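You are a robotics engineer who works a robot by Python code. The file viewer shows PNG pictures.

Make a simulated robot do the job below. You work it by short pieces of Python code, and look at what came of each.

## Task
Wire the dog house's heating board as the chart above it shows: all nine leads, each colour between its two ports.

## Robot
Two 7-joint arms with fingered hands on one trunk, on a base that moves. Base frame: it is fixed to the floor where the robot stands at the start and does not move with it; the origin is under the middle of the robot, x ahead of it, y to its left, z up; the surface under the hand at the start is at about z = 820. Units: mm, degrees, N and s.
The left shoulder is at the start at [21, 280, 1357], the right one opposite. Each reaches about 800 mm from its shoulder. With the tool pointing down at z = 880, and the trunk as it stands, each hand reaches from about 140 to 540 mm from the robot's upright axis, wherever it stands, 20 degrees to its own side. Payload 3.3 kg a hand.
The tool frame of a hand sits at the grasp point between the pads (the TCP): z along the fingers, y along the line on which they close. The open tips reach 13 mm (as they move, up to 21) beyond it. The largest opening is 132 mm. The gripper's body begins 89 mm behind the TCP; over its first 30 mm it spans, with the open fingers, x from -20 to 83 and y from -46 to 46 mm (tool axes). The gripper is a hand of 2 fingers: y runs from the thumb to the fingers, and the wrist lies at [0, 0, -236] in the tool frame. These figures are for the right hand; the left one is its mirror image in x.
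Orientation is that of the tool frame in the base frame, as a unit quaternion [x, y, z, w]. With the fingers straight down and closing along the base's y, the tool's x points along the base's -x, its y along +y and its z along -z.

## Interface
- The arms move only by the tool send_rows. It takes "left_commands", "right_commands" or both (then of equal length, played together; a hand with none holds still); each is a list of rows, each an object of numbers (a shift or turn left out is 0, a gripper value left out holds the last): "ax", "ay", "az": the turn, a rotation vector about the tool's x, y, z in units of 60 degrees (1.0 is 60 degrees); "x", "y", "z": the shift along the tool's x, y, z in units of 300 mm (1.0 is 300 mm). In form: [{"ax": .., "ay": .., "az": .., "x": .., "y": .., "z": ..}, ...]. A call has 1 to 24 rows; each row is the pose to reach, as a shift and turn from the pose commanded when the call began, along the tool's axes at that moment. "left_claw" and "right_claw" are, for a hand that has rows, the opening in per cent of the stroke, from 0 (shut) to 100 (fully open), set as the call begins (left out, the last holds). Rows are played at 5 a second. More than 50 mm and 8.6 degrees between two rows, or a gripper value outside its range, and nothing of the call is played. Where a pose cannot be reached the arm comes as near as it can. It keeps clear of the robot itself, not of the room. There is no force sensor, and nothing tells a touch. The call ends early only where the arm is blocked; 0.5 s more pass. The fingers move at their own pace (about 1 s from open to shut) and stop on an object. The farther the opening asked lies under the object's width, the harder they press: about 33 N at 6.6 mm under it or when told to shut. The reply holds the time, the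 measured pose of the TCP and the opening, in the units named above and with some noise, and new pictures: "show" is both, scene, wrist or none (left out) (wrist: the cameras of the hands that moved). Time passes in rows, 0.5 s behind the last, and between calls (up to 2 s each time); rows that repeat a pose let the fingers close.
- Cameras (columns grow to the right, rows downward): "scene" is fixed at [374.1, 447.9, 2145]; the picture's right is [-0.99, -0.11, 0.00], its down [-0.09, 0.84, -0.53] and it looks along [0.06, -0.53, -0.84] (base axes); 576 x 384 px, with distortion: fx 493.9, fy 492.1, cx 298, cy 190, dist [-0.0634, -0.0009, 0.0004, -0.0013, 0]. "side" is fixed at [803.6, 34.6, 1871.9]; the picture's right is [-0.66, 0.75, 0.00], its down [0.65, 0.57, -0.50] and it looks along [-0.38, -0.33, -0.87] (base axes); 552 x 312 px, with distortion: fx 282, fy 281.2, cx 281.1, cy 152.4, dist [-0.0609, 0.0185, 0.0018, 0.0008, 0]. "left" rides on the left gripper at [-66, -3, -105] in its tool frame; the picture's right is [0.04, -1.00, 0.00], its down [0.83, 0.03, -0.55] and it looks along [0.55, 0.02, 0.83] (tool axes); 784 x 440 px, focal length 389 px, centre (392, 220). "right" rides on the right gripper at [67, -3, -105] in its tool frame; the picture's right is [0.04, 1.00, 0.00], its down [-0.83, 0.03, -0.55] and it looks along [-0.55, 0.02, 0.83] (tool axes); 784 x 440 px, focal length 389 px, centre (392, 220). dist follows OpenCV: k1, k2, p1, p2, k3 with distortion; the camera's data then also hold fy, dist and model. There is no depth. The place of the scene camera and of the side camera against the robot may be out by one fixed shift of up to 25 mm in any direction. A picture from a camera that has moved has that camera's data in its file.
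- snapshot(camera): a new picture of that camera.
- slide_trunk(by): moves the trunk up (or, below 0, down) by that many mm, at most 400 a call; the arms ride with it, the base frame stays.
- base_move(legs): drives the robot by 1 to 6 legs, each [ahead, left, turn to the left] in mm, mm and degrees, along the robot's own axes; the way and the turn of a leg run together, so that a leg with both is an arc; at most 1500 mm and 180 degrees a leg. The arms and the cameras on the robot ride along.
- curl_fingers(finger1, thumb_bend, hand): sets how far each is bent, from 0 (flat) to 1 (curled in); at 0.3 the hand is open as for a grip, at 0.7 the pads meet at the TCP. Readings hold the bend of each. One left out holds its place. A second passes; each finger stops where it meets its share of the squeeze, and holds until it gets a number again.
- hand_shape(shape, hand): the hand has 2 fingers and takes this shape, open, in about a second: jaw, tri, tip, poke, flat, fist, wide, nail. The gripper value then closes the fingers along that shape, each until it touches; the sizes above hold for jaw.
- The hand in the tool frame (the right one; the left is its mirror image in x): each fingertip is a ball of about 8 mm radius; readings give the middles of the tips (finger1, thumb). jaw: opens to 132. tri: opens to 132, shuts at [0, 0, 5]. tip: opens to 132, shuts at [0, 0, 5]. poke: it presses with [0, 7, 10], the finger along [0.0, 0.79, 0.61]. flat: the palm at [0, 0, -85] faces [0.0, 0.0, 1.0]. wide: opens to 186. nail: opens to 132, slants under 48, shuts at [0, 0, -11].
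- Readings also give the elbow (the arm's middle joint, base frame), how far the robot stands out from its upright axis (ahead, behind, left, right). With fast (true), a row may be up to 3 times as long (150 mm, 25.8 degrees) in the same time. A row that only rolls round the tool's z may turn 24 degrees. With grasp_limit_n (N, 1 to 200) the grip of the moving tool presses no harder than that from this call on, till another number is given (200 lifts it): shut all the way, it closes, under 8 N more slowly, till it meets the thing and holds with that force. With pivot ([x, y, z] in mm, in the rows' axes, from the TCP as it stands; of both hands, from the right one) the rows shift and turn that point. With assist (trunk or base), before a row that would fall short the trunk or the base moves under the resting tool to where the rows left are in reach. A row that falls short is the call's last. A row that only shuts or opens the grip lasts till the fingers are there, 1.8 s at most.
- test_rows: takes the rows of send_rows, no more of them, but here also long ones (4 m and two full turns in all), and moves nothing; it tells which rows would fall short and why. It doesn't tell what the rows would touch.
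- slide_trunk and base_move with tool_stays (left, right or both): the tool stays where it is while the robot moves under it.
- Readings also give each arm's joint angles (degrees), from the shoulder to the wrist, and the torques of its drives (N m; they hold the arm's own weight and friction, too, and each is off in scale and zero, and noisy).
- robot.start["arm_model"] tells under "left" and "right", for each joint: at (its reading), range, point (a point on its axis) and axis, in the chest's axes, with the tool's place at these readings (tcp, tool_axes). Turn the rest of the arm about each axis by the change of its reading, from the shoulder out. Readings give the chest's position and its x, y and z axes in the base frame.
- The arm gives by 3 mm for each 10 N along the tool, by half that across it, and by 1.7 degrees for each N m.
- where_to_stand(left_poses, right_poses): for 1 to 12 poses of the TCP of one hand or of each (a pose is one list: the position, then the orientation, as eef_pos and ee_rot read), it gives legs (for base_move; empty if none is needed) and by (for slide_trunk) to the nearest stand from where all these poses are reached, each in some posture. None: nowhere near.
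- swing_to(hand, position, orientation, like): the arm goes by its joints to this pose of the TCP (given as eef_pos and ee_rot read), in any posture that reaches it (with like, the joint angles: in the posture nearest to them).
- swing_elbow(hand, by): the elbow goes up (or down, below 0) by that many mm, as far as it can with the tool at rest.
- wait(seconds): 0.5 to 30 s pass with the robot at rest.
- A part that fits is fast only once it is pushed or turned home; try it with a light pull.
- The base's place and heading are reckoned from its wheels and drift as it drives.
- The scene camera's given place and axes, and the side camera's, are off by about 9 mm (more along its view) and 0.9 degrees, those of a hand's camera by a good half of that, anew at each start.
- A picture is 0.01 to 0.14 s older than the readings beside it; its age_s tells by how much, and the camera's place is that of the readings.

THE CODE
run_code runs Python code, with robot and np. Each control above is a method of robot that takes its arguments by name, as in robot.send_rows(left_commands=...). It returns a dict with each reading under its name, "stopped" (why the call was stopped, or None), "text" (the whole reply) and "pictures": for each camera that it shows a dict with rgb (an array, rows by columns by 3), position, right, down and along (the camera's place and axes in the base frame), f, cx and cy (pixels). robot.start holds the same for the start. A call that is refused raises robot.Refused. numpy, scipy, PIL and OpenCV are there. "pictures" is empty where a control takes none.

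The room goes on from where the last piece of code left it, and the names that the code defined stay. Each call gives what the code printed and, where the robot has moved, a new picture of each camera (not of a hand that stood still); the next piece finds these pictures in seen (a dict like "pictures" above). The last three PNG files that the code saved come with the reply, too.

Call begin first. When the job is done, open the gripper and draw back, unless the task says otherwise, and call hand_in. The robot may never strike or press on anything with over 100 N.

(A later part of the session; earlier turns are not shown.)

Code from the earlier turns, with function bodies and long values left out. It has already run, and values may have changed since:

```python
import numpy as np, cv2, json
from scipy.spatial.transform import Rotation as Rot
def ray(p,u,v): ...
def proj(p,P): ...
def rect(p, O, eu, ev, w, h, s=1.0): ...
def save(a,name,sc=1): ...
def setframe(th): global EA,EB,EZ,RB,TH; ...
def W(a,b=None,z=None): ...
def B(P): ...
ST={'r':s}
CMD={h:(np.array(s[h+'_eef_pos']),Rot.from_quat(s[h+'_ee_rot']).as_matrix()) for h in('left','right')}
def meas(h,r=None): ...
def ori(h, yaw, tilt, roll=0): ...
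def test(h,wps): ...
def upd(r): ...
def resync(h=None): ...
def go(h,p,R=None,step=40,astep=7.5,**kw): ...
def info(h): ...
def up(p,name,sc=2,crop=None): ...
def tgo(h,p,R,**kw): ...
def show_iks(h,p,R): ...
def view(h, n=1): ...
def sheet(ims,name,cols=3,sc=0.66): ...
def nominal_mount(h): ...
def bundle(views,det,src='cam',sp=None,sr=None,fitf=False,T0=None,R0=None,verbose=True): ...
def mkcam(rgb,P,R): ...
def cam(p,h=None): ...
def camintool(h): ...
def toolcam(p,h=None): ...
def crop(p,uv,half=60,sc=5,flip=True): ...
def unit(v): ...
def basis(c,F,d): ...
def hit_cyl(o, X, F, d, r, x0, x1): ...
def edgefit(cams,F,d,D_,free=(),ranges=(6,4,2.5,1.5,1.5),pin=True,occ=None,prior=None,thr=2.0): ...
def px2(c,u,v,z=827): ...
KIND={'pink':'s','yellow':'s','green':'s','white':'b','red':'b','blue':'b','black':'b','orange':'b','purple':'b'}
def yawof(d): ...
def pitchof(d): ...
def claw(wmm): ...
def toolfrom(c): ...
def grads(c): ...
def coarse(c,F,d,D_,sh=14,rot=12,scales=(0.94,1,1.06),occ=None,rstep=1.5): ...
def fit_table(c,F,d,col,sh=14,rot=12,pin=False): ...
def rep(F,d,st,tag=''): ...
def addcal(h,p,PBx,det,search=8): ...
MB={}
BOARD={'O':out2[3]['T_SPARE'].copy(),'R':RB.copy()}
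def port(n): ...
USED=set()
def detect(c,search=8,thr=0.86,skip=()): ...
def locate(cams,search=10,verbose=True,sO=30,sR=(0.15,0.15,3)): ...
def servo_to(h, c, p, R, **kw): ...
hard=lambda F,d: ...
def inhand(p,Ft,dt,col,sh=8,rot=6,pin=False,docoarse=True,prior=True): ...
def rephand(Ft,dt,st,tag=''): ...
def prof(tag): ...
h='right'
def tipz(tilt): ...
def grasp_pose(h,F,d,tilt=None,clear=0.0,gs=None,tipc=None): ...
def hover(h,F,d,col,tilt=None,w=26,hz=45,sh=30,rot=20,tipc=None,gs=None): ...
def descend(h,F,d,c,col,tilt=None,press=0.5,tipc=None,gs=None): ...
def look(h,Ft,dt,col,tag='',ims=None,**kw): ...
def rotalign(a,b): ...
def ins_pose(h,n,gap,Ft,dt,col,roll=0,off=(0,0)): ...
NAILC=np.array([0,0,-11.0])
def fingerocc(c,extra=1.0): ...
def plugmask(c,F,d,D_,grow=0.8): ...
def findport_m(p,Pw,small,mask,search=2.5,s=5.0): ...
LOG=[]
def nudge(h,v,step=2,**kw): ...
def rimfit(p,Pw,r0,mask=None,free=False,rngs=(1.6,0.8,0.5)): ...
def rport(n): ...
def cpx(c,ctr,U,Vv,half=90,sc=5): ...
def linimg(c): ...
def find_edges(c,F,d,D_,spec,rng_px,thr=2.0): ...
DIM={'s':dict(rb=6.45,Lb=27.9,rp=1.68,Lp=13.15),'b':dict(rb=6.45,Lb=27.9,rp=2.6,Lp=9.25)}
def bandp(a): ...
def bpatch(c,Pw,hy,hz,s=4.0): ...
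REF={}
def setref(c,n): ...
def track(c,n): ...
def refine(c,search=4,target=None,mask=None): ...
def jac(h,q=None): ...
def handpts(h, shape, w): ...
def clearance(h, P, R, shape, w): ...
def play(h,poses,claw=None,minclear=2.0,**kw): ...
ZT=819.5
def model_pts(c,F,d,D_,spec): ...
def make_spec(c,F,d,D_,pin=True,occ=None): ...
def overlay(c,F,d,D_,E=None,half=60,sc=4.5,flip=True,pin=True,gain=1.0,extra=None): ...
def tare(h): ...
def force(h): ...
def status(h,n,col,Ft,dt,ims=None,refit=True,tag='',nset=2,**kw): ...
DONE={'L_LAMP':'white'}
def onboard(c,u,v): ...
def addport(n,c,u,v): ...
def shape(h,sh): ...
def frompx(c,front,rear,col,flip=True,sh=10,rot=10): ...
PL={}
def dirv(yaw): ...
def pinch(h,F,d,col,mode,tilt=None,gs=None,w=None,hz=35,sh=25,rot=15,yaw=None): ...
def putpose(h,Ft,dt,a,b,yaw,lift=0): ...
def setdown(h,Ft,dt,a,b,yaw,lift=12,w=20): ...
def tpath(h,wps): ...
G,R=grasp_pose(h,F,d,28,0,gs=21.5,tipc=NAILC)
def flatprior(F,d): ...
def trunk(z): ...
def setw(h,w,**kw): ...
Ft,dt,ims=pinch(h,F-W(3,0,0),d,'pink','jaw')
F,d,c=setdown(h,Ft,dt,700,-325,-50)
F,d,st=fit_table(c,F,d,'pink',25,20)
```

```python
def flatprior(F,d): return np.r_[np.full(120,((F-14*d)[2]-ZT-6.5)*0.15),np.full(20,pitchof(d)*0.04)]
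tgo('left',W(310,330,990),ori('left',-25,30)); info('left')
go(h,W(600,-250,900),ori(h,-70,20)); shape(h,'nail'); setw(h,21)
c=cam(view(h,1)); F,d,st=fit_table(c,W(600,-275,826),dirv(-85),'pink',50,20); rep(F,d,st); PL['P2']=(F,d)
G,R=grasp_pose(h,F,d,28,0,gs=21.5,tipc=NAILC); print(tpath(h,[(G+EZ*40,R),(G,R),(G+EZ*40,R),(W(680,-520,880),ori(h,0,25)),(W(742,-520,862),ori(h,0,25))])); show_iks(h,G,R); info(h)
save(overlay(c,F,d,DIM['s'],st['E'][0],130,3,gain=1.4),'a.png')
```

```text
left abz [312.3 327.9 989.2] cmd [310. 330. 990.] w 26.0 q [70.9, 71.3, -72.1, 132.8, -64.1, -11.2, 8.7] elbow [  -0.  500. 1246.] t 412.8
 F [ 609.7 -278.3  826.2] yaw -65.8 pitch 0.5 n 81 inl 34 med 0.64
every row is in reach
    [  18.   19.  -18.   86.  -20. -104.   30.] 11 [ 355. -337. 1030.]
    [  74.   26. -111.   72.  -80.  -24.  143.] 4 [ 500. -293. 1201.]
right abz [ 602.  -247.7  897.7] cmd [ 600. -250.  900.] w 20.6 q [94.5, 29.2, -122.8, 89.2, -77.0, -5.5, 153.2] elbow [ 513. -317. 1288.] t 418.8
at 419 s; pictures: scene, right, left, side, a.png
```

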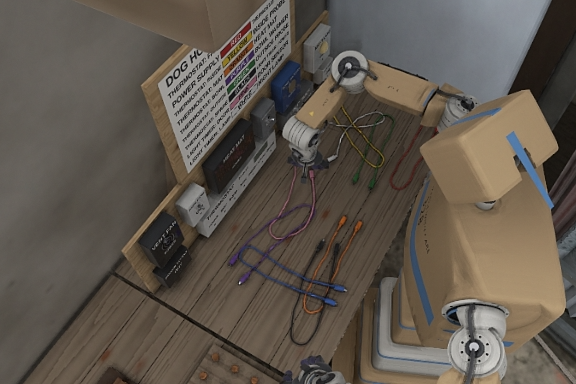

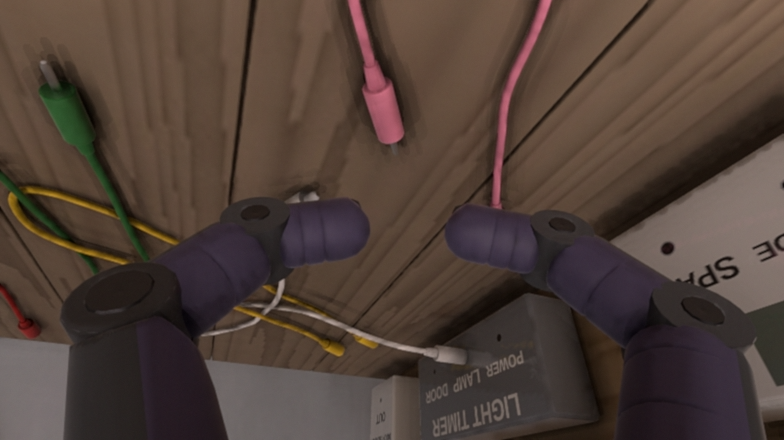

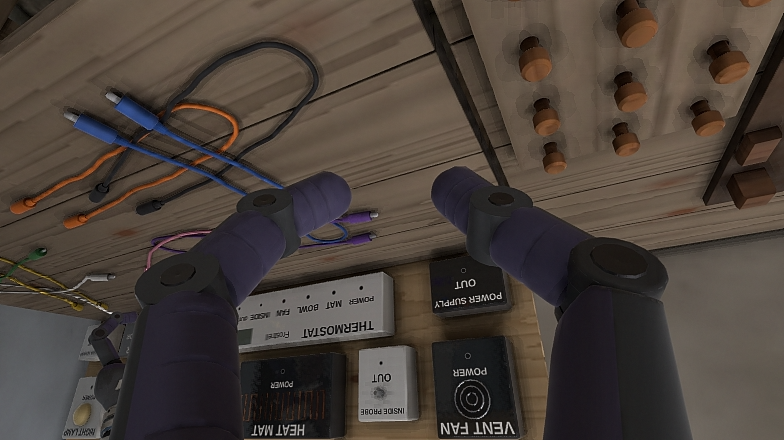

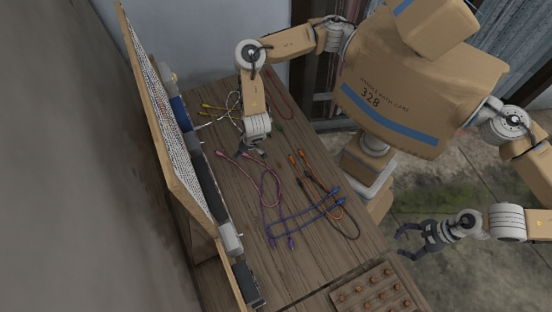

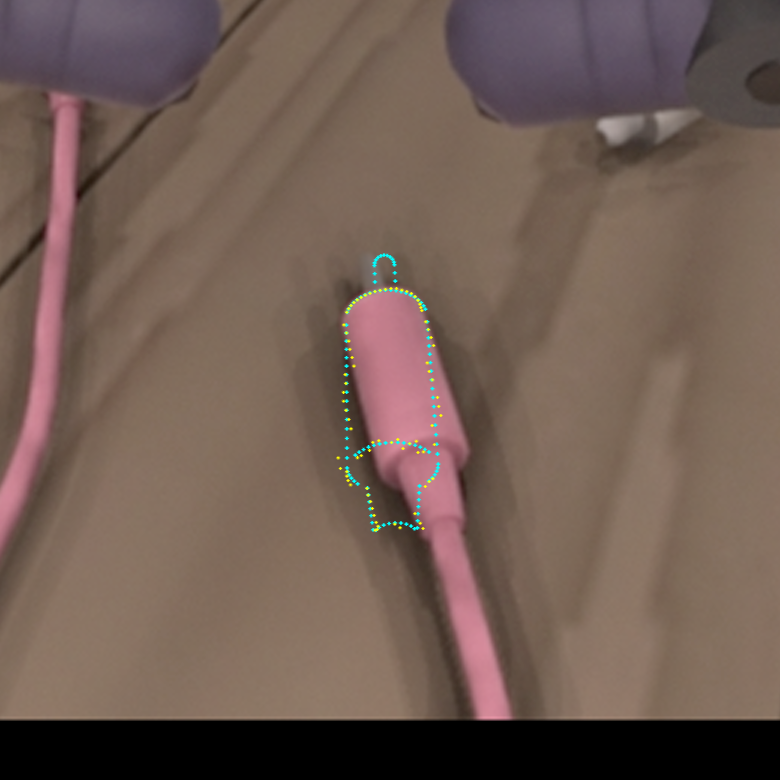

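```python
OFFP={'v':5.8,'w':0.12}
def offof(Ft,dt,h='right'):
    sg=1 if h=='right' else -1; v=Ft-np.array([0,0,-10.9]); nn=unit([sg*dt[2],0,-sg*dt[0]]); return float(v@nn)
def inhand(p,Ft,dt,col,sh=8,rot=6,pin=False,docoarse=True,prior=True):
    tc=toolcam(p); tc['intool']=True; D_=DIM[KIND[col]]; occ=fingerocc(tc,-1.0); h=p['h']; nail=tc['tips'][:,2].mean()<-4
    if docoarse:
        (a,b),sco=coarse(tc,Ft,dt,D_,sh,rot,(0.85,0.9,0.95,1,1.05,1.1,1.16),occ)
        o=tc['position']; Fa=o+ray(tc,*a)[1]*np.linalg.norm(Ft-o); Fb=o+ray(tc,*b)[1]*np.linalg.norm(Ft-dt*28-o); dt=unit(Fa-Fb); Ft=Fa
    pr=(lambda F,d: np.full(30,(offof(F,d,h)-OFFP['v'])*OFFP['w'])) if nail and prior and p['w']<6 else None
    F_,d_,_,st=edgefit([tc],Ft,dt,D_,ranges=(3,2,1.5,1.5),occ=occ,pin=pin,prior=pr); st['tc']=tc
    mid=np.array([0,tc['tips'][:,1].mean(),-10.9]) if nail else tc['tips'].mean(0); s_=(F_-mid)@d_; off=F_-d_*s_-mid; st['gs']=s_; st['off']=off
    if pr: 
        F0,d0,_,_=edgefit([tc],F_,d_,D_,ranges=(1.5,),occ=occ,pin=pin); st['free']=offof(F0,d0,h)
    return F_,d_,st
def approach(h,n,col,Ft,dt,ims,roll=0):
    P,R=ins_pose(h,n,25,Ft,dt,col,roll); go(h,P,R,step=20,astep=6); REF.clear(); tare(h)
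    Ft,dt,c,e,ax=status(h,n,col,Ft,dt,ims,docoarse=True,sh=6,rot=4)
    if n not in c['D']: sheet(ims,'a.png',3,1); raise RuntimeError('port not seen')
    P,R=ins_pose(h,n,20,Ft,dt,col,roll); servo_to(h,c,P,R,step=3)
    Ft,dt,c,e,ax=status(h,n,col,Ft,dt,None)
    if n not in c['D']: sheet(ims,'a.png',3,1); raise RuntimeError('port not seen')
    setref(c,n)
    P,R=ins_pose(h,n,8,Ft,dt,col,roll); servo_to(h,c,P,R,step=3)
    Ft,dt,c,e,ax=status(h,n,col,Ft,dt,ims)
    nudge(h,[-3.5-e[0],-e[1]*0.6,-e[2]*0.5],step=1.5)
    Ft,dt,c,e,ax=status(h,n,col,Ft,dt,None)
    for k in range(5):
        if max(abs(e[1]),abs(e[2]))<0.5 and k>0: break
        nudge(h,[np.clip(-2.0-e[0],0,1),-e[1]*0.4,-e[2]*0.35],step=1.5)
        Ft,dt,c,e,ax=status(h,n,col,Ft,dt,None,nset=1)
    p=LOG[-1]; _,_,st=inhand(p,Ft,dt,col,docoarse=False); print('free off',round(st.get('free',0),2))
    ims.append(overlay(c,*(lambda pt,Rt:(pt+Rt@Ft,Rt@dt))(*toolfrom(c)),DIM[KIND[col]],None,70,3.715,gain=1.4,extra=[proj(c,port(n))[0]])[:520,:520])
    return Ft,dt,c,e
F,d,st=fit_table(c,W(609,-278,826),dirv(-56),'pink',14,12); rep(F,d,st)
Ft,dt,ims=pinch(h,F,d,'pink','nail')
n='L_DOOR'; col='pink'
go(h,CMD[h][0]+EZ*60,step=15); go(h,W(660,-440,915),ori(h,-30,28),step=25); go(h,W(680,-520,890),ori(h,0,28),step=25)
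Ft,dt,c,e=approach(h,n,col,Ft,dt,ims)
sheet(ims,'a.png',3,1)
```

```text
F [ 610.4 -278.4  825.9] yaw -54.8 pitch 0.8 n 100 inl 90 med 0.16
hover F [ 610.3 -279.6  825.9] yaw -55.2 pitch 1.3 n 100 inl 87 med 0.12
near F [ 609.3 -279.5  825.3] yaw -55.0 pitch -0.1 n 97 inl 85 med 0.13
down: along -0.3 side 1.0 up 4.5 z 829.8 lag 2.2 F [ 0. -0. -1.]
held (w0 8.4) Ft [-16.58  -0.51   3.02] tilt 28.4 side -0.4 gs 21.2 off [2.1 0.1 3.8] n 70 inl 58 med 0.15 w 6.1
 TIP [-24.7   1.8   1.6] y/p -0.2 1.7 | tilt 26.7 gs 19.8 off 3.6 fit 42/64 w 5.7 | 2 (0.98, 48, 0) res 0.4 lag [-1.6 -2.4  0.2] F [ 2. -0. -5.]
 TIP [-20.   -0.7   0.5] y/p -0.0 0.5 | tilt 26.1 gs 19.9 off 3.8 fit 41/63 w 5.7 | 2 (0.97, 40, 0) res 1.1 lag [-1.5 -1.8 -0.2] F [ 0. -0. -2.]
 TIP [-6.7 -1.1 -0.7] y/p -0.5 3.6 | tilt 22.5 gs 21.2 off 5.6 fit 59/72 w 5.7 | 0 (0.94, 25, 3) res 3.5 lag [-1.2 -0.7  0.8] F [-1. -1.  1.]
 TIP [-3.2  0.1  0.3] y/p -0.5 3.6 | tilt 22.6 gs 21.2 off 5.5 fit 56/73 w 5.7 | 0 (0.9, 20, 3) res 1.9 lag [-1.6 -1.3  0.1] F [-2. -1.  2.]
 TIP [-1.9 -0.3  0.3] y/p -0.6 3.6 | tilt 22.5 gs 21.3 off 5.6 fit 57/74 w 5.7 | 0 (None, None, 3) res 1.0 lag [-1.7 -1.  -0. ] F [-2. -1.  3.]
free off 5.55
at 442 s; pictures: scene, right, side, a.png
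```

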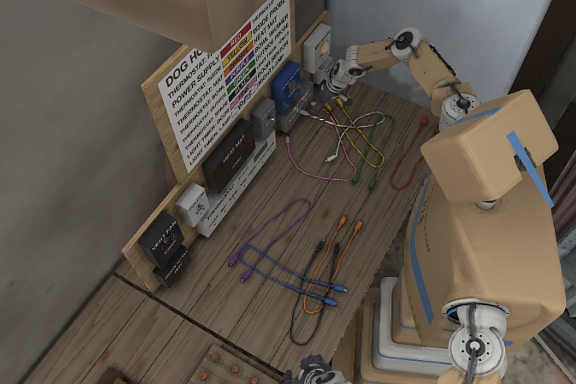

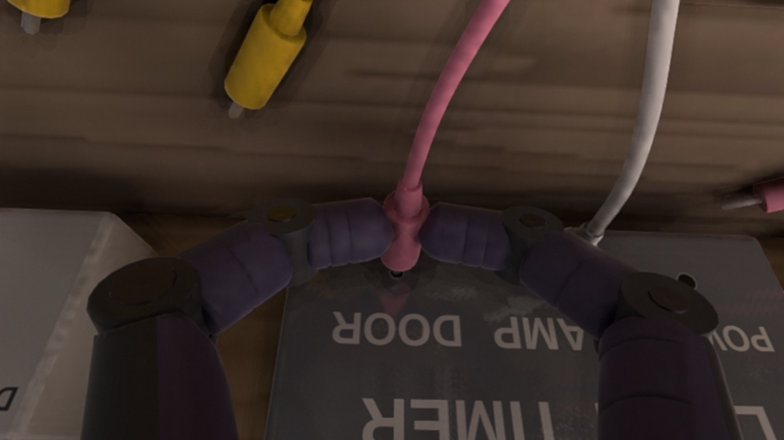

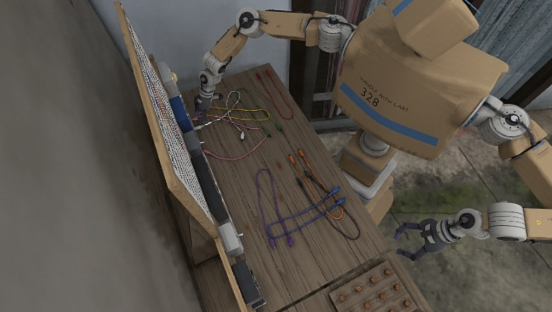

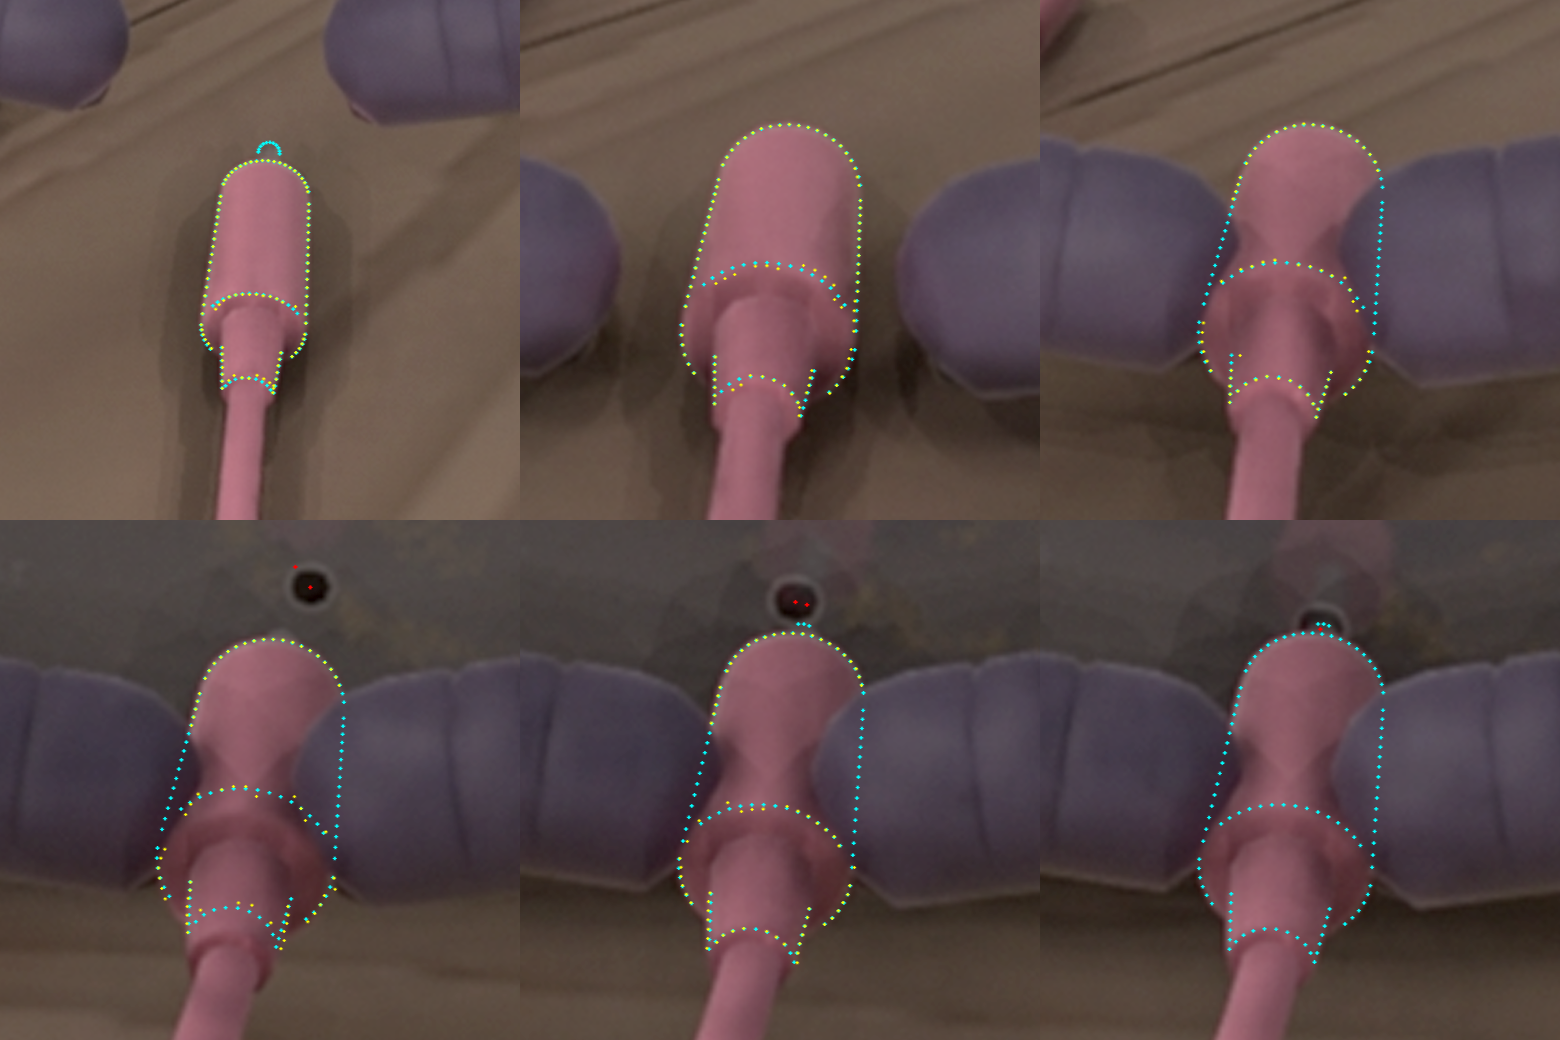

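```python
def inhand(p,Ft,dt,col,sh=8,rot=6,pin=False,docoarse=True,prior=True,multi=None):
    tc=toolcam(p); tc['intool']=True; D_=DIM[KIND[col]]; occ=fingerocc(tc,-1.0); h=p['h']; nail=tc['tips'][:,2].mean()<-4; sg=1 if h=='right' else -1
    mid=np.array([0,tc['tips'][:,1].mean(),-10.9]) if nail else tc['tips'].mean(0)
    pr=(lambda F,d: np.full(30,(offof(F,d,h)-OFFP['v'])*OFFP['w'])) if nail and prior and p['w']<7 else None
    starts=[(Ft,dt)]
    if docoarse:
        best=[]
        for da in (multi or (0,-3,3,-6,-9,6,-13)):
            Rr=Rot.from_euler('y',sg*da,degrees=True).as_matrix(); F0=mid+Rr@(Ft-mid); d0=Rr@dt
            (a,b),sco=coarse(tc,F0,d0,D_,sh,rot,(0.97,1.0,1.03),occ,rstep=2)
            o=tc['position']; Fa=o+ray(tc,*a)[1]*np.linalg.norm(F0-o); Fb=o+ray(tc,*b)[1]*np.linalg.norm(F0-d0*28-o); best.append((sco,Fa,unit(Fa-Fb)))
        best.sort(key=lambda k:-k[0]); starts=[k[1:] for k in best[:3]]
    res=[edgefit([tc],a,b,D_,ranges=(3,2,1.5,1.5),occ=occ,pin=pin,prior=pr) for a,b in starts]
    F_,d_,_,st=max(res,key=lambda r:r[3]['inl']-20*r[3]['med']); st['tc']=tc
    s_=(F_-mid)@d_; st['gs']=s_; st['off']=F_-d_*s_-mid
    if pr: 
        F0,d0,_,_=edgefit([tc],F_,d_,D_,ranges=(1.5,),occ=occ,pin=pin); st['free']=offof(F0,d0,h)
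    return F_,d_,st
def trim(h,n,col,Ft,dt,ims,roll=0,tol=0.5):
    Ft,dt,c,e,ax=status(h,n,col,Ft,dt,None,nset=1)
    for k in range(9):
        ang=np.degrees(np.hypot(ax[1],ax[2]))
        if ang>1.3:
            P,R=ins_pose(h,n,6,Ft,dt,col,roll); servo_to(h,c,P,R,step=2,astep=1.5)
        elif e[0]<-5: nudge(h,[-3.5-e[0],-e[1]*0.6,-e[2]*0.5],step=1.5)
        elif max(abs(e[1]),abs(e[2]))<tol and e[0]>-3.2: break
        else: nudge(h,[np.clip(-2.0-e[0],-1,1),-e[1]*0.4,-e[2]*0.35],step=1.5)
        Ft,dt,c,e,ax=status(h,n,col,Ft,dt,None,nset=1)
    ims.append(overlay(c,*(lambda pt,Rt:(pt+Rt@Ft,Rt@dt))(*toolfrom(c)),DIM[KIND[col]],None,70,3.715,gain=1.4,extra=[proj(c,port(n))[0]])[:520,:520])
    return Ft,dt,c,e
def approach(h,n,col,Ft,dt,ims,roll=0):
    P,R=ins_pose(h,n,26,Ft,dt,col,roll); go(h,P,R,step=20,astep=6); REF.clear(); tare(h)
    Ft,dt,c,e,ax=status(h,n,col,Ft,dt,None,docoarse=True,sh=6,rot=4)
    P,R=ins_pose(h,n,21,Ft,dt,col,roll); servo_to(h,c,P,R,step=3,astep=2)
    Ft,dt,c,e,ax=status(h,n,col,Ft,dt,ims,docoarse=True,sh=3,rot=2,multi=(0,-2,2))
    if n not in c['D']: sheet(ims,'a.png',3,1); raise RuntimeError('port not seen')
    setref(c,n)
    P,R=ins_pose(h,n,8,Ft,dt,col,roll); servo_to(h,c,P,R,step=3,astep=2)
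    return trim(h,n,col,Ft,dt,ims,roll)
def push(h,n,col,Ft,dt,c,ims,fmax=17):
    tare(h); Ft0,dt0=Ft.copy(),dt.copy(); Lp=DIM[KIND[col]]['Lp']; lag0=c['lag'].copy(); c['lag0']=lag0; ok=False; st_=1.3
    for k in range(26):
        nudge(h,[st_,0,0],step=0.8,tol=11)
        ST['quiet']=True
        tmp=[]; Ft,dt,c,e,ax=status(h,n,col,Ft,dt,tmp,nset=1,tol=11)
        tc=toolcam(LOG[-1]); sl=np.linalg.norm(proj(tc,Ft-dt*20)-proj(tc,Ft0-dt0*20)); lag=c['lag'][0]-lag0[0]
        if sl>3.5 or np.degrees(np.hypot(ax[1],ax[2]))>6 or LOG[-1]['w']<2: print('SLIP',round(sl,1)); break
        if c['F'][0]>fmax or lag>7.8:
            ok=e[0]>Lp-1.6; break
        if e[0]<1.5 and c['F'][0]>8 and lag>3: print('BLOCKED at the face'); break
    ims+=tmp; c['lag0']=lag0; print('seated' if ok else 'NOT seated',round(e[0],1),'of',Lp)
    return Ft,dt,c,e,ok
_status=status
def status(h,n,col,Ft,dt,ims=None,tol=7,**kw):
    global view
    v0=view
    def view(h,n=1):
        r=play(h,[CMD[h]]*n,show='wrist',tol=tol); p=dict(r['pictures'][h]); p['tool']=meas(h); p['cmd']=CMD[h]; p['q']=np.array(r[h+'_joint angles']); p['tips']=np.array(r[h+'_fingertips']); p['h']=h; p['w']=r[h+'_width']; return p
    try: return _status(h,n,col,Ft,dt,ims,**kw)
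    finally: view=v0
ims=[]
Ft,dt,c,e=trim(h,n,col,Ft,dt,ims)
Ft,dt,c,e,ok=push(h,n,col,Ft,dt,c,ims)
sheet(ims,'a.png',3,1)
```

```text
TIP [-2.  -0.3  0.3] y/p -0.6 3.5 | tilt 22.5 gs 21.2 off 5.5 fit 56/72 w 5.7 | 0 (None, None, 3) res 0.9 lag [-1.7 -1.  -0. ] F [-1. -1.  2.]
 TIP [-6.5 -0.7 -0.4] y/p 0.2 -0.0 | tilt 22.5 gs 20.9 off 5.4 fit 60/75 w 5.7 | 0 (0.95, 22, 3) res 2.8 lag [-1.5 -0.2  0.5] F [-1. -1.  2.]
 TIP [-3.6 -0.8 -0.4] y/p 0.2 0.1 | tilt 22.5 gs 20.8 off 5.3 fit 62/74 w 5.7 | 0 (0.9, 23, 3) res 1.6 lag [-1.5  0.3  0.9] F [-2. -1.  2.]
 TIP [-2.5 -0.1 -0.1] y/p 0.2 0.0 | tilt 22.4 gs 20.9 off 5.4 fit 60/75 w 5.7 | 0 (0.84, 20, 3) res 1.5 lag [-1.5 -0.1  0.6] F [-2. -1.  3.]
 TIP [-1.  -0.6 -0.2] y/p 0.1 0.1 | tilt 22.4 gs 21.0 off 5.5 fit 62/75 w 5.7 | 0 (None, 16, 3) res 2.0 lag [-1.7  0.4  0.7] F [ 1.  0. -2.]
 TIP [-0.3 -0.  -0.2] y/p 0.1 0.0 | tilt 22.4 gs 20.9 off 5.4 fit 63/74 w 5.7 | 0 (None, None, 3) res 0.7 lag [-1.1 -0.2  0.7] F [-0.  0.  0.]
 TIP [0.  0.2 0.2] y/p -0.1 0.6 | tilt 21.9 gs 20.7 off 5.4 fit 59/76 w 5.4 | 0 (0.52, None, 3) res 1.1 lag [-0.3 -0.6  0.6] F [ 1.  1. -1.]
 TIP [ 1.7 -0.   0.3] y/p 0.1 1.2 | tilt 21.2 gs 21.0 off 5.7 fit 55/75 w 5.4 | 1 (None, None, 3) res 1.6 lag [-0.3 -0.2  0.6] F [1. 0. 0.]
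 TIP [ 2.9 -0.1  0.3] y/p 0.7 0.4 | tilt 22.0 gs 20.9 off 5.4 fit 60/76 w 5.1 | 1 (None, None, 3) res 1.4 lag [-0.4  0.3  0.4] F [ 3. -1.  1.]
 TIP [ 3.4 -0.   0.3] y/p 0.5 0.5 | tilt 22.0 gs 20.9 off 5.4 fit 53/72 w 5.1 | 1 (None, None, 3) res 1.0 lag [0.4 0.1 0.5] F [ 4.  0. -0.]
 TIP [ 5.9 -0.   0.3] y/p 0.4 0.4 | tilt 22.0 gs 20.8 off 5.4 fit 56/75 w 5.0 | 1 (None, None, 3) res 2.5 lag [-0.9  0.1  0.4] F [2. 1. 1.]
 TIP [ 6.6 -0.   0.4] y/p 0.5 0.3 | tilt 22.0 gs 20.8 off 5.3 fit 53/73 w 5.0 | 1 (None, None, 3) res 1.1 lag [-0.2  0.1  0.4] F [ 5. -0.  0.]
 TIP [ 6.9 -0.   0.4] y/p 0.5 0.4 | tilt 21.9 gs 20.8 off 5.3 fit 56/74 w 5.0 | 1 (None, None, 3) res 1.1 lag [0.7 0.2 0.4] F [ 6. -0. -0.]
 TIP [ 7.3 -0.   0.4] y/p 0.4 0.6 | tilt 21.8 gs 20.8 off 5.3 fit 63/75 w 5.1 | 1 (0.48, None, 3) res 2.2 lag [1.6 0.2 0.5] F [ 7. -0.  0.]
 TIP [ 7.8 -0.   0.3] y/p 0.4 0.7 | tilt 21.5 gs 20.6 off 5.3 fit 59/75 w 5.1 | 1 (0.5, None, 3) res 1.2 lag [2.2 0.1 0.7] F [8. 1. 1.]
 TIP [ 8.6 -0.   0.4] y/p 0.3 1.4 | tilt 20.9 gs 20.5 off 5.3 fit 58/75 w 5.1 | 1 (None, None, 3) res 2.4 lag [2.7 0.1 1. ] F [9. 0. 2.]
 TIP [8.9 0.  0.3] y/p 0.3 1.6 | tilt 20.7 gs 20.7 off 5.5 fit 56/75 w 5.1 | 1 (None, None, 3) res 2.4 lag [3.9 0.1 1.1] F [11.  0. -0.]
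 TIP [11.4 -0.1  0.5] y/p 0.0 1.6 | tilt 20.7 gs 20.5 off 5.3 fit 56/75 w 5.1 | 1 (None, None, 3) res 2.3 lag [ 2.5 -0.   1. ] F [8. 1. 1.]
 TIP [12.4 -0.1  0.5] y/p 0.2 1.0 | tilt 21.2 gs 20.3 off 5.1 fit 59/74 w 5.1 | 1 (None, None, 3) res 1.1 lag [2.6 0.  0.9] F [8. 1. 0.]
 TIP [12.4 -0.1  0.5] y/p 0.3 0.6 | tilt 21.6 gs 20.2 off 5.0 fit 58/76 w 5.1 | 1 (None, None, 3) res 1.0 lag [3.8 0.1 0.8] F [11. -1.  2.]
 TIP [13.   0.   0.3] y/p 0.4 1.0 | tilt 21.2 gs 20.8 off 5.4 fit 56/76 w 5.2 | 1 (None, None, 3) res 1.9 lag [5.  0.3 0.8] F [15. -2. -1.]
 TIP [12.8 -0.   0.4] y/p 0.3 0.8 | tilt 21.3 gs 20.5 off 5.2 fit 56/73 w 5.2 | 1 (None, None, 3) res 1.8 lag [6.3 0.3 0.8] F [16. -1.  2.]
Traceback (most recent call last):
  File "code71", line 44, in push
    nudge(h,[st_,0,0],step=0.8,tol=11)
    ~~~~~^^^^^^^^^^^^^^^^^^^^^^^^^^^^^
  File "code42", line 46, in nudge
    def nudge(h,v,step=2,**kw): return go(h,CMD[h][0]+BOARD['R']@np.array(v,float),step=step,**kw)
                                       ~~^^^^^^^^^^^^^^^^^^^^^^^^^^^^^^^^^^^^^^^^^^^^^^^^^^^^^^^^^
  File "code5", line 26, in go
    return play(h,interp(p0,R0,np.array(p,float),R,step,astep),**kw)
  File "code58", line 6, in play
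    if cl<minclear and cl<c0-0.2: raise RuntimeError('too near the board: %.1f'%cl)
                                  ^^^^^^^^^^^^^^^^^^^^^^^^^^^^^^^^^^^^^^^^^^^^^^^^^
RuntimeError: too near the board: 1.7
at 463 s; pictures: scene, right, side
```

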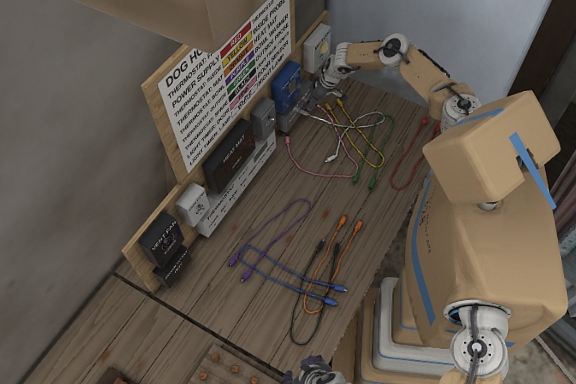

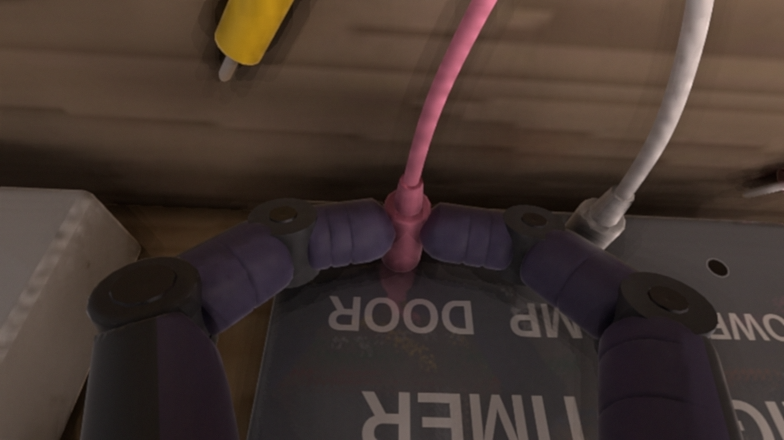

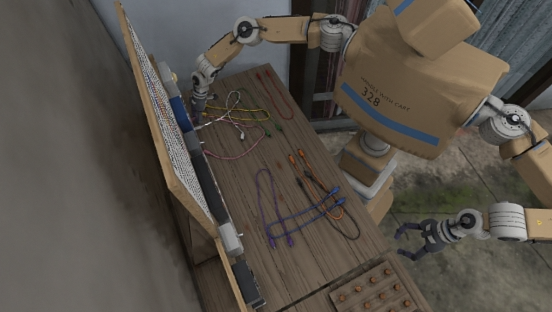

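```python
def push(h,n,col,Ft,dt,c,ims,fmax=16):
    tare(h); Ft0,dt0=Ft.copy(),dt.copy(); Lp=DIM[KIND[col]]['Lp']; lag0=c['lag'].copy(); ok=False; e=np.array([-2.,0,0]); hist=[]
    import io,contextlib
    for k in range(26):
        nudge(h,[1.3 if e[0]<2.5 else 1.7,0,0],step=0.9,tol=11,minclear=-8)
        tmp=[]; buf=io.StringIO()
        with contextlib.redirect_stdout(buf): Ft,dt,c,e,ax=status(h,n,col,Ft,dt,tmp,nset=1,tol=11)
        hist.append('%.1f/%d'%(e[0],round(c['F'][0])))
        tc=toolcam(LOG[-1]); sl=np.linalg.norm(proj(tc,Ft-dt*20)-proj(tc,Ft0-dt0*20)); lag=c['lag'][0]-lag0[0]
        if sl>3.5 or np.degrees(np.hypot(ax[1],ax[2]))>6 or LOG[-1]['w']<2: print('SLIP',round(sl,1)); break
        if (c['F'][0]>fmax and lag>5.5) or lag>8:
            ok=e[0]>Lp-1.7; break
        if e[0]<1.0 and c['F'][0]>8 and lag>3.5: print('BLOCKED at the face'); break
    print('depth/force',' '.join(hist)); print(buf.getvalue().strip())
    ims+=tmp; c['lag0']=lag0; print('seated' if ok else 'NOT seated',round(e[0],1),'of',Lp)
    return Ft,dt,c,e,ok
def release(h,n,col,Ft,dt,c,ims,w=15.5):
    ex=c['lag'][0]-c['lag0'][0]
    nudge(h,[-ex-1.6,0,0],step=2,tol=11,minclear=-8)
    Ft,dt,c2,e,ax=status(h,n,col,Ft,dt,None,nset=1,tag='pull')
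    nudge(h,[3.6,0,0],step=1.2,minclear=-8); nudge(h,[-1.6,0,0],minclear=-8)
    play(h,[CMD[h]]*4,claw=claw(w),minclear=-8)
    go(h,CMD[h][0]+W(-3,0,9),step=3,minclear=-8); go(h,CMD[h][0]+W(-10,0,16),step=6)
    USED.add(n); DONE[n]=col; REF0=dict(REF)
    c=cam(view(h,1)); ims.append(overlay(c,port(n),BOARD['R'][:,0],DIM[KIND[col]],None,70,3.715,pin=False,gain=1.4)[:520,:520])
    go(h,CMD[h][0]+W(-35,0,20),step=15)
def verify(h,n,ims,c=None):
    col=DONE[n]; c=c or refine(cam(view(h,2))); N=BOARD['R'][:,0]
    pr=lambda F,d: np.r_[np.repeat((BOARD['R'].T@(F-port(n)))[1:],40)*0.5,np.repeat((BOARD['R'].T@d)[1:],10)*8]
    F,d,_,st=edgefit([c],port(n),N,DIM[KIND[col]],ranges=(4,3,2,1.5),pin=False,prior=pr)
    print(n,col,'gap to face %.2f'%(-(F-port(n))@N),'fit',st['inl'],st['n'],'ports',len(c['D'])); a=overlay(c,port(n),N,DIM[KIND[col]],None,52,5,pin=False,gain=1.4)[:520,:520].copy(); cv2.putText(a,n,(10,30),0,0.9,(255,255,0),2); ims.append(a)
ims=[]
Ft,dt,c,e,ax=status(h,n,col,Ft,dt,ims,nset=1,tol=11); c['lag0']=np.array([-1.5,0,0.6])
release(h,n,col,Ft,dt,c,ims)
go(h,W(665,-455,900),ori(h,-45,25),step=25); setw(h,70)
verify(h,n,ims); verify(h,'L_LAMP',ims)
sheet(ims,'a.png',2,1)
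```

```text
TIP [13.  -0.   0.3] y/p 0.3 0.9 | tilt 21.1 gs 20.6 off 5.3 fit 51/75 w 5.2 | 1 (None, None, 3) res 1.8 lag [6.2 0.3 0.8] F [17. -1.  2.]
pull TIP [12.4 -0.2  0.6] y/p -0.3 0.4 | tilt 22.3 gs 20.5 off 5.3 fit 61/76 w 4.5 | 1 (None, None, 3) res 2.1 lag [-2.7 -0.3  0.2] F [-4.  2.  1.]
L_DOOR pink gap to face -0.10 fit 88 99 ports 2
L_LAMP white gap to face -0.34 fit 90 100 ports 2
at 477 s; pictures: scene, right, side, a.png
```

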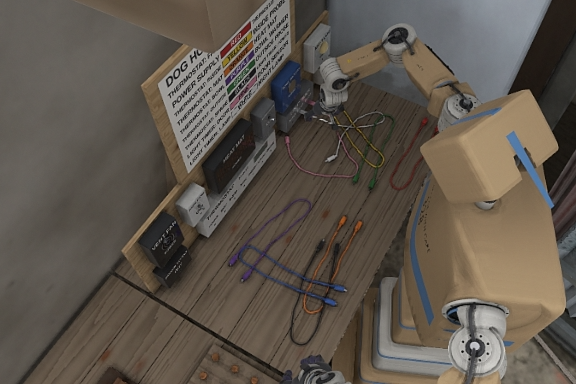

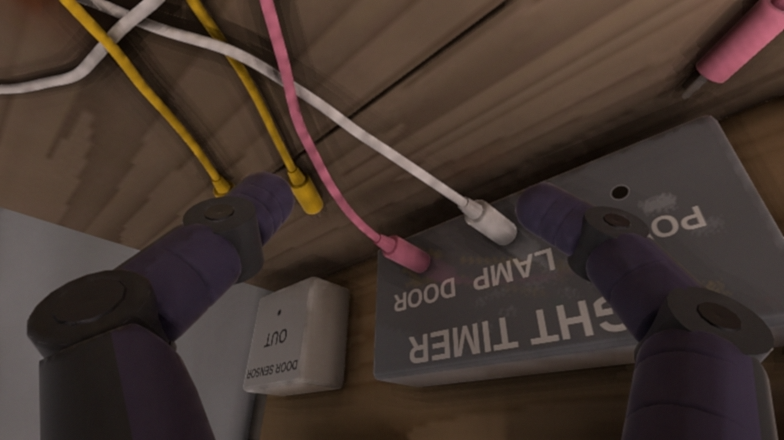

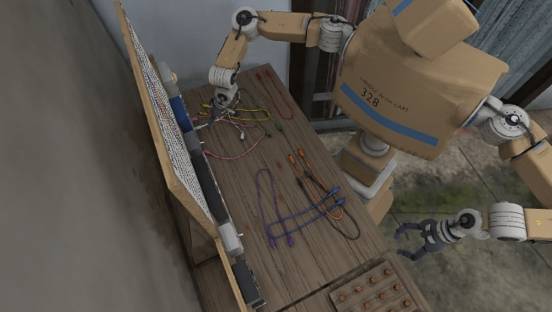

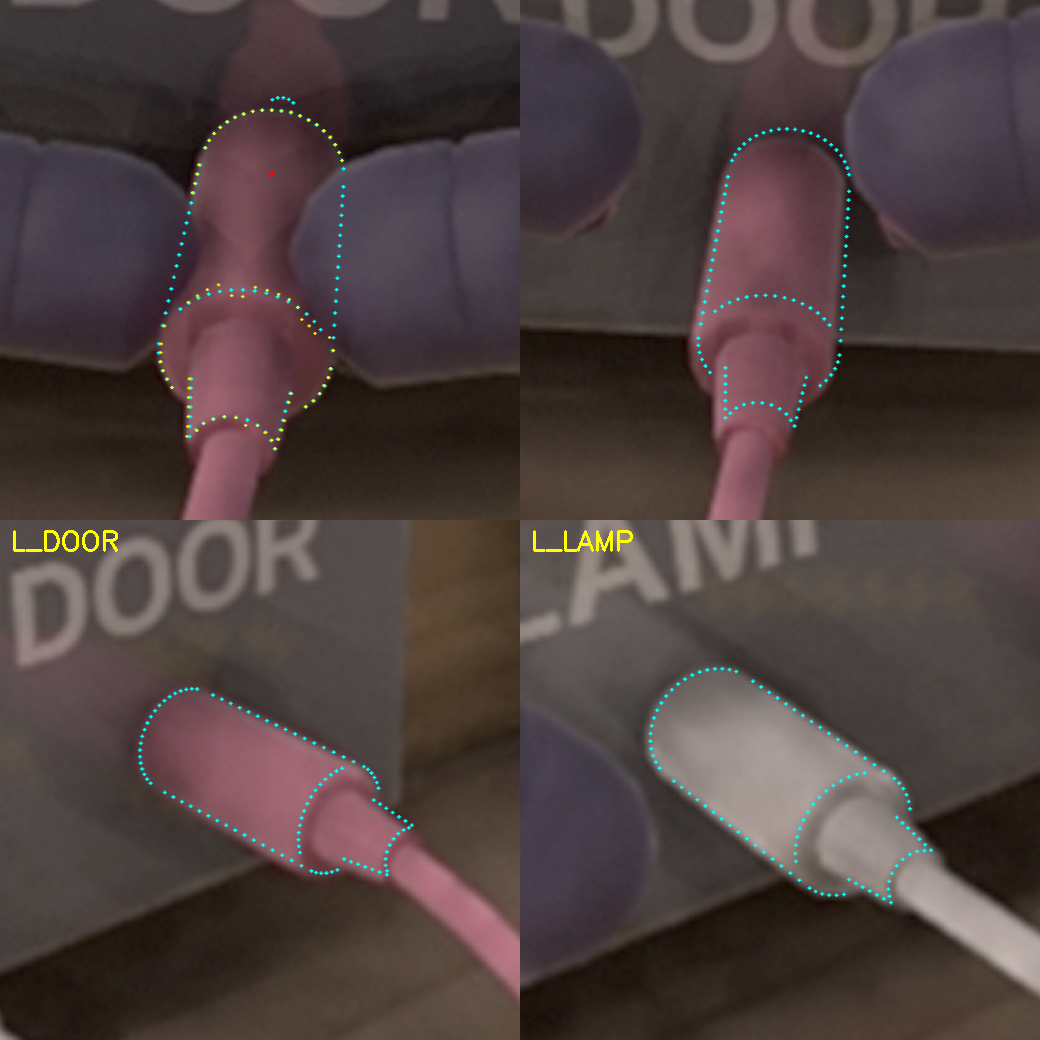

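```python
def fmask(p):
    m=np.full((440,784),255,np.uint8); sh=p.get('shape','jaw')
    if sh=='wide':
        cv2.fillPoly(m,[np.array([(0,185),(78,190),(75,280),(110,330),(195,440),(0,440)]),np.array([(784,205),(712,210),(705,350),(660,440),(784,440)])],0)
    else:
        cv2.fillPoly(m,[np.array([(130,160),(205,160),(200,330),(232,440),(40,440),(35,300),(80,200)]),np.array([(598,175),(670,175),(785,330),(785,440),(612,440),(612,280)])],0)
    return m
def mosaic(cs,name,a0=260,a1=790,b0=-760,b1=350,sc=1.4,grid=True):
    acc=0;wt=0
    for c_ in cs:
        O=W(a1,b1,ZT+2); a=rect(c_,O,-EB,-EA,b1-b0,a1-a0,sc).astype(np.float32); m=fmask(c_); m[:3]=0;m[-3:]=0;m[:,:3]=0;m[:,-3:]=0
        cm=dict(c_); cm['rgb']=m; w=(rect(cm,O,-EB,-EA,b1-b0,a1-a0,sc)>250).astype(np.float32)
        H,Wd=w.shape; rr,cc=np.mgrid[:H,:Wd]; Pc=B(c_['position']); dist=np.sqrt((a1-rr/sc-Pc[0])**2+(b1-cc/sc-Pc[1])**2+(Pc[2]-ZT)**2)
        w=w*(300/dist)**40; acc=acc+a*w[...,None]; wt=wt+w
    a=np.clip(255*(acc/np.maximum(wt,1e-38)[...,None]/255)**0.8,0,255).astype(np.uint8).copy()
    for x in range(int(np.ceil(a0/100))*100,int(a1)+1,100):
        r=int((a1-x)*sc); cv2.putText(a,f'{x}',(2,r+4),0,0.45,(255,255,255),1)
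        for y in range(int(np.ceil(b0/100))*100,int(b1)+1,100): cv2.drawMarker(a,(int((b1-y)*sc),r),(255,255,255),cv2.MARKER_CROSS,7,1)
    for y in range(int(np.ceil(b0/100))*100,int(b1)+1,100): cv2.putText(a,f'{y}',(int((b1-y)*sc)-15,a.shape[0]-6),0,0.45,(255,255,255),1)
    for n_ in MB:
        x=B(port(n_))
        if b0<x[1]<b1: cv2.putText(a,n_.replace('T_','').replace('L_','l'),(int((b1-x[1])*sc)-22,14 if x[2]>900 else 32),0,0.4,(0,255,0) if n_ in DONE else (255,255,0),1)
    save(a,name)
def survey(poses,name='a.png',extra=(),**kw):
    cs=[]; h='right'
    for a,b,z,yaw,t in poses:
        if tgo(h,W(a,b,z),ori(h,yaw,t)) is None: continue
        if not cs and ST['r'][h+'_shape']!='wide': upd(robot.hand_shape(shape='wide',hand=h))
        c_=cam(view(h,2)); c_['shape']='wide'; cs.append(c_)
    mosaic(cs+list(extra),name,**kw); return cs
go(h,W(560,-450,980),ori(h,-20,10))
SV=survey([(520,-520,980,0,-5),(430,-470,960,0,-8),(500,-300,980,0,-5),(430,-300,960,0,-8)],b1=-50,sc=2.0)
```

```text
OFF 8.2 1.8 ['right hand out of reach, approached as far as the arm can: row 4 (row 4: joint 5 at its end (1 is at the shoulder); short by 8.0 mm and 2.0 degrees)', "right joints allow a turn about the tool's z of: [100.0, -240.0]"]
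NOT MOVED right hand would fall short: row 1 (row 1: joint 5 at its end (1 is at the shoulder); short by 81.0 mm and 25.0 degrees; another posture of the arm reaches the last pose; with assist the robot looks for a place from which the rows are in reach)
NOT MOVED right hand would fall short: row 1 (row 1: joint 5 at its end (1 is at the shoulder); short by 133.0 mm and 27.0 degrees; another posture of the arm reaches the last pose; with assist the robot looks for a place from which the rows are in reach)
OFF 13.4 1.9 ["right joints allow a turn about the tool's z of: [90.0, -250.0]"]
Traceback (most recent call last):
  File "code9", line 4, in tgo
    if 'every row' in t: return go(h,p,R,**kw)
                                ~~^^^^^^^^^^^^
  File "code5", line 26, in go
    return play(h,interp(p0,R0,np.array(p,float),R,step,astep),**kw)
  File "code58", line 7, in play
    return _play(h,poses,claw,**kw)
  File "code56", line 16, in play
    if r.get('stopped') or e>12 or ea>5: raise RuntimeError('move fell short')
                                         ^^^^^^^^^^^^^^^^^^^^^^^^^^^^^^^^^^^^^
RuntimeError: move fell short
at 480 s; pictures: scene, right, side
```

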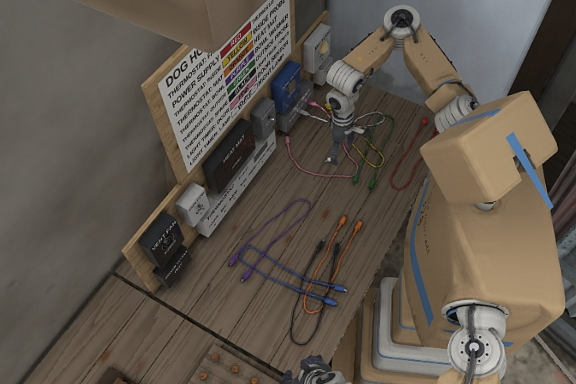

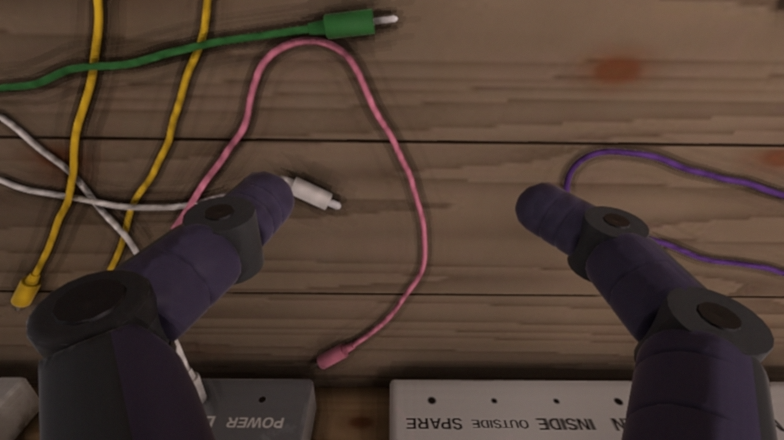

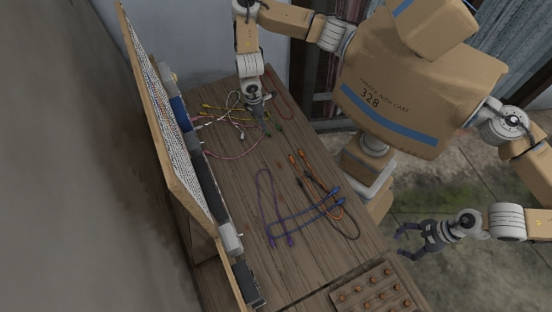

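```python
resync(); play(h,[CMD[h]]*3); resync(); info(h)
def trunk(z,stay=True):
    by=z-ST['r']['chest position'][2]
    if abs(by)>8:
        r=upd(robot.slide_trunk(by=float(by),tool_stays='right') if stay else robot.slide_trunk(by=float(by))); resync()
    print('chest z',ST['r']['chest position'][2])
def tgo(h,p,R,**kw):
    p=np.array(p,float); t=test(h,[(p,R)])
    if 'every row' not in t: print('NOT MOVED',t.split('\n')[0]); return None
    try: r=go(h,p,R,**kw)
    except RuntimeError as ex:
        if 'short' not in str(ex): raise
        resync(h); return None
    pm,Rm=meas(h)
    if np.linalg.norm(pm-p)>4 or np.degrees(Rot.from_matrix(Rm.T@R).magnitude())>1.2:
        resync(h); r=go(h,p,R)
    return r
trunk(1420)
SV=survey([(520,-520,980,0,-5),(430,-470,960,0,-8),(500,-300,980,0,-5),(430,-300,960,0,-8)],b1=-50,sc=2.0)
```

```text
right abz [ 512.7 -296.9  974.9] cmd [ 512.7 -296.9  974.9] w 70.3 q [117.4, 61.1, -126.8, 120.9, -73.9, 8.4, 80.8] elbow [ 455. -474. 1339.] t 481.2
chest z 1418.4
at 493 s; pictures: scene, right, left, side, a.png
```

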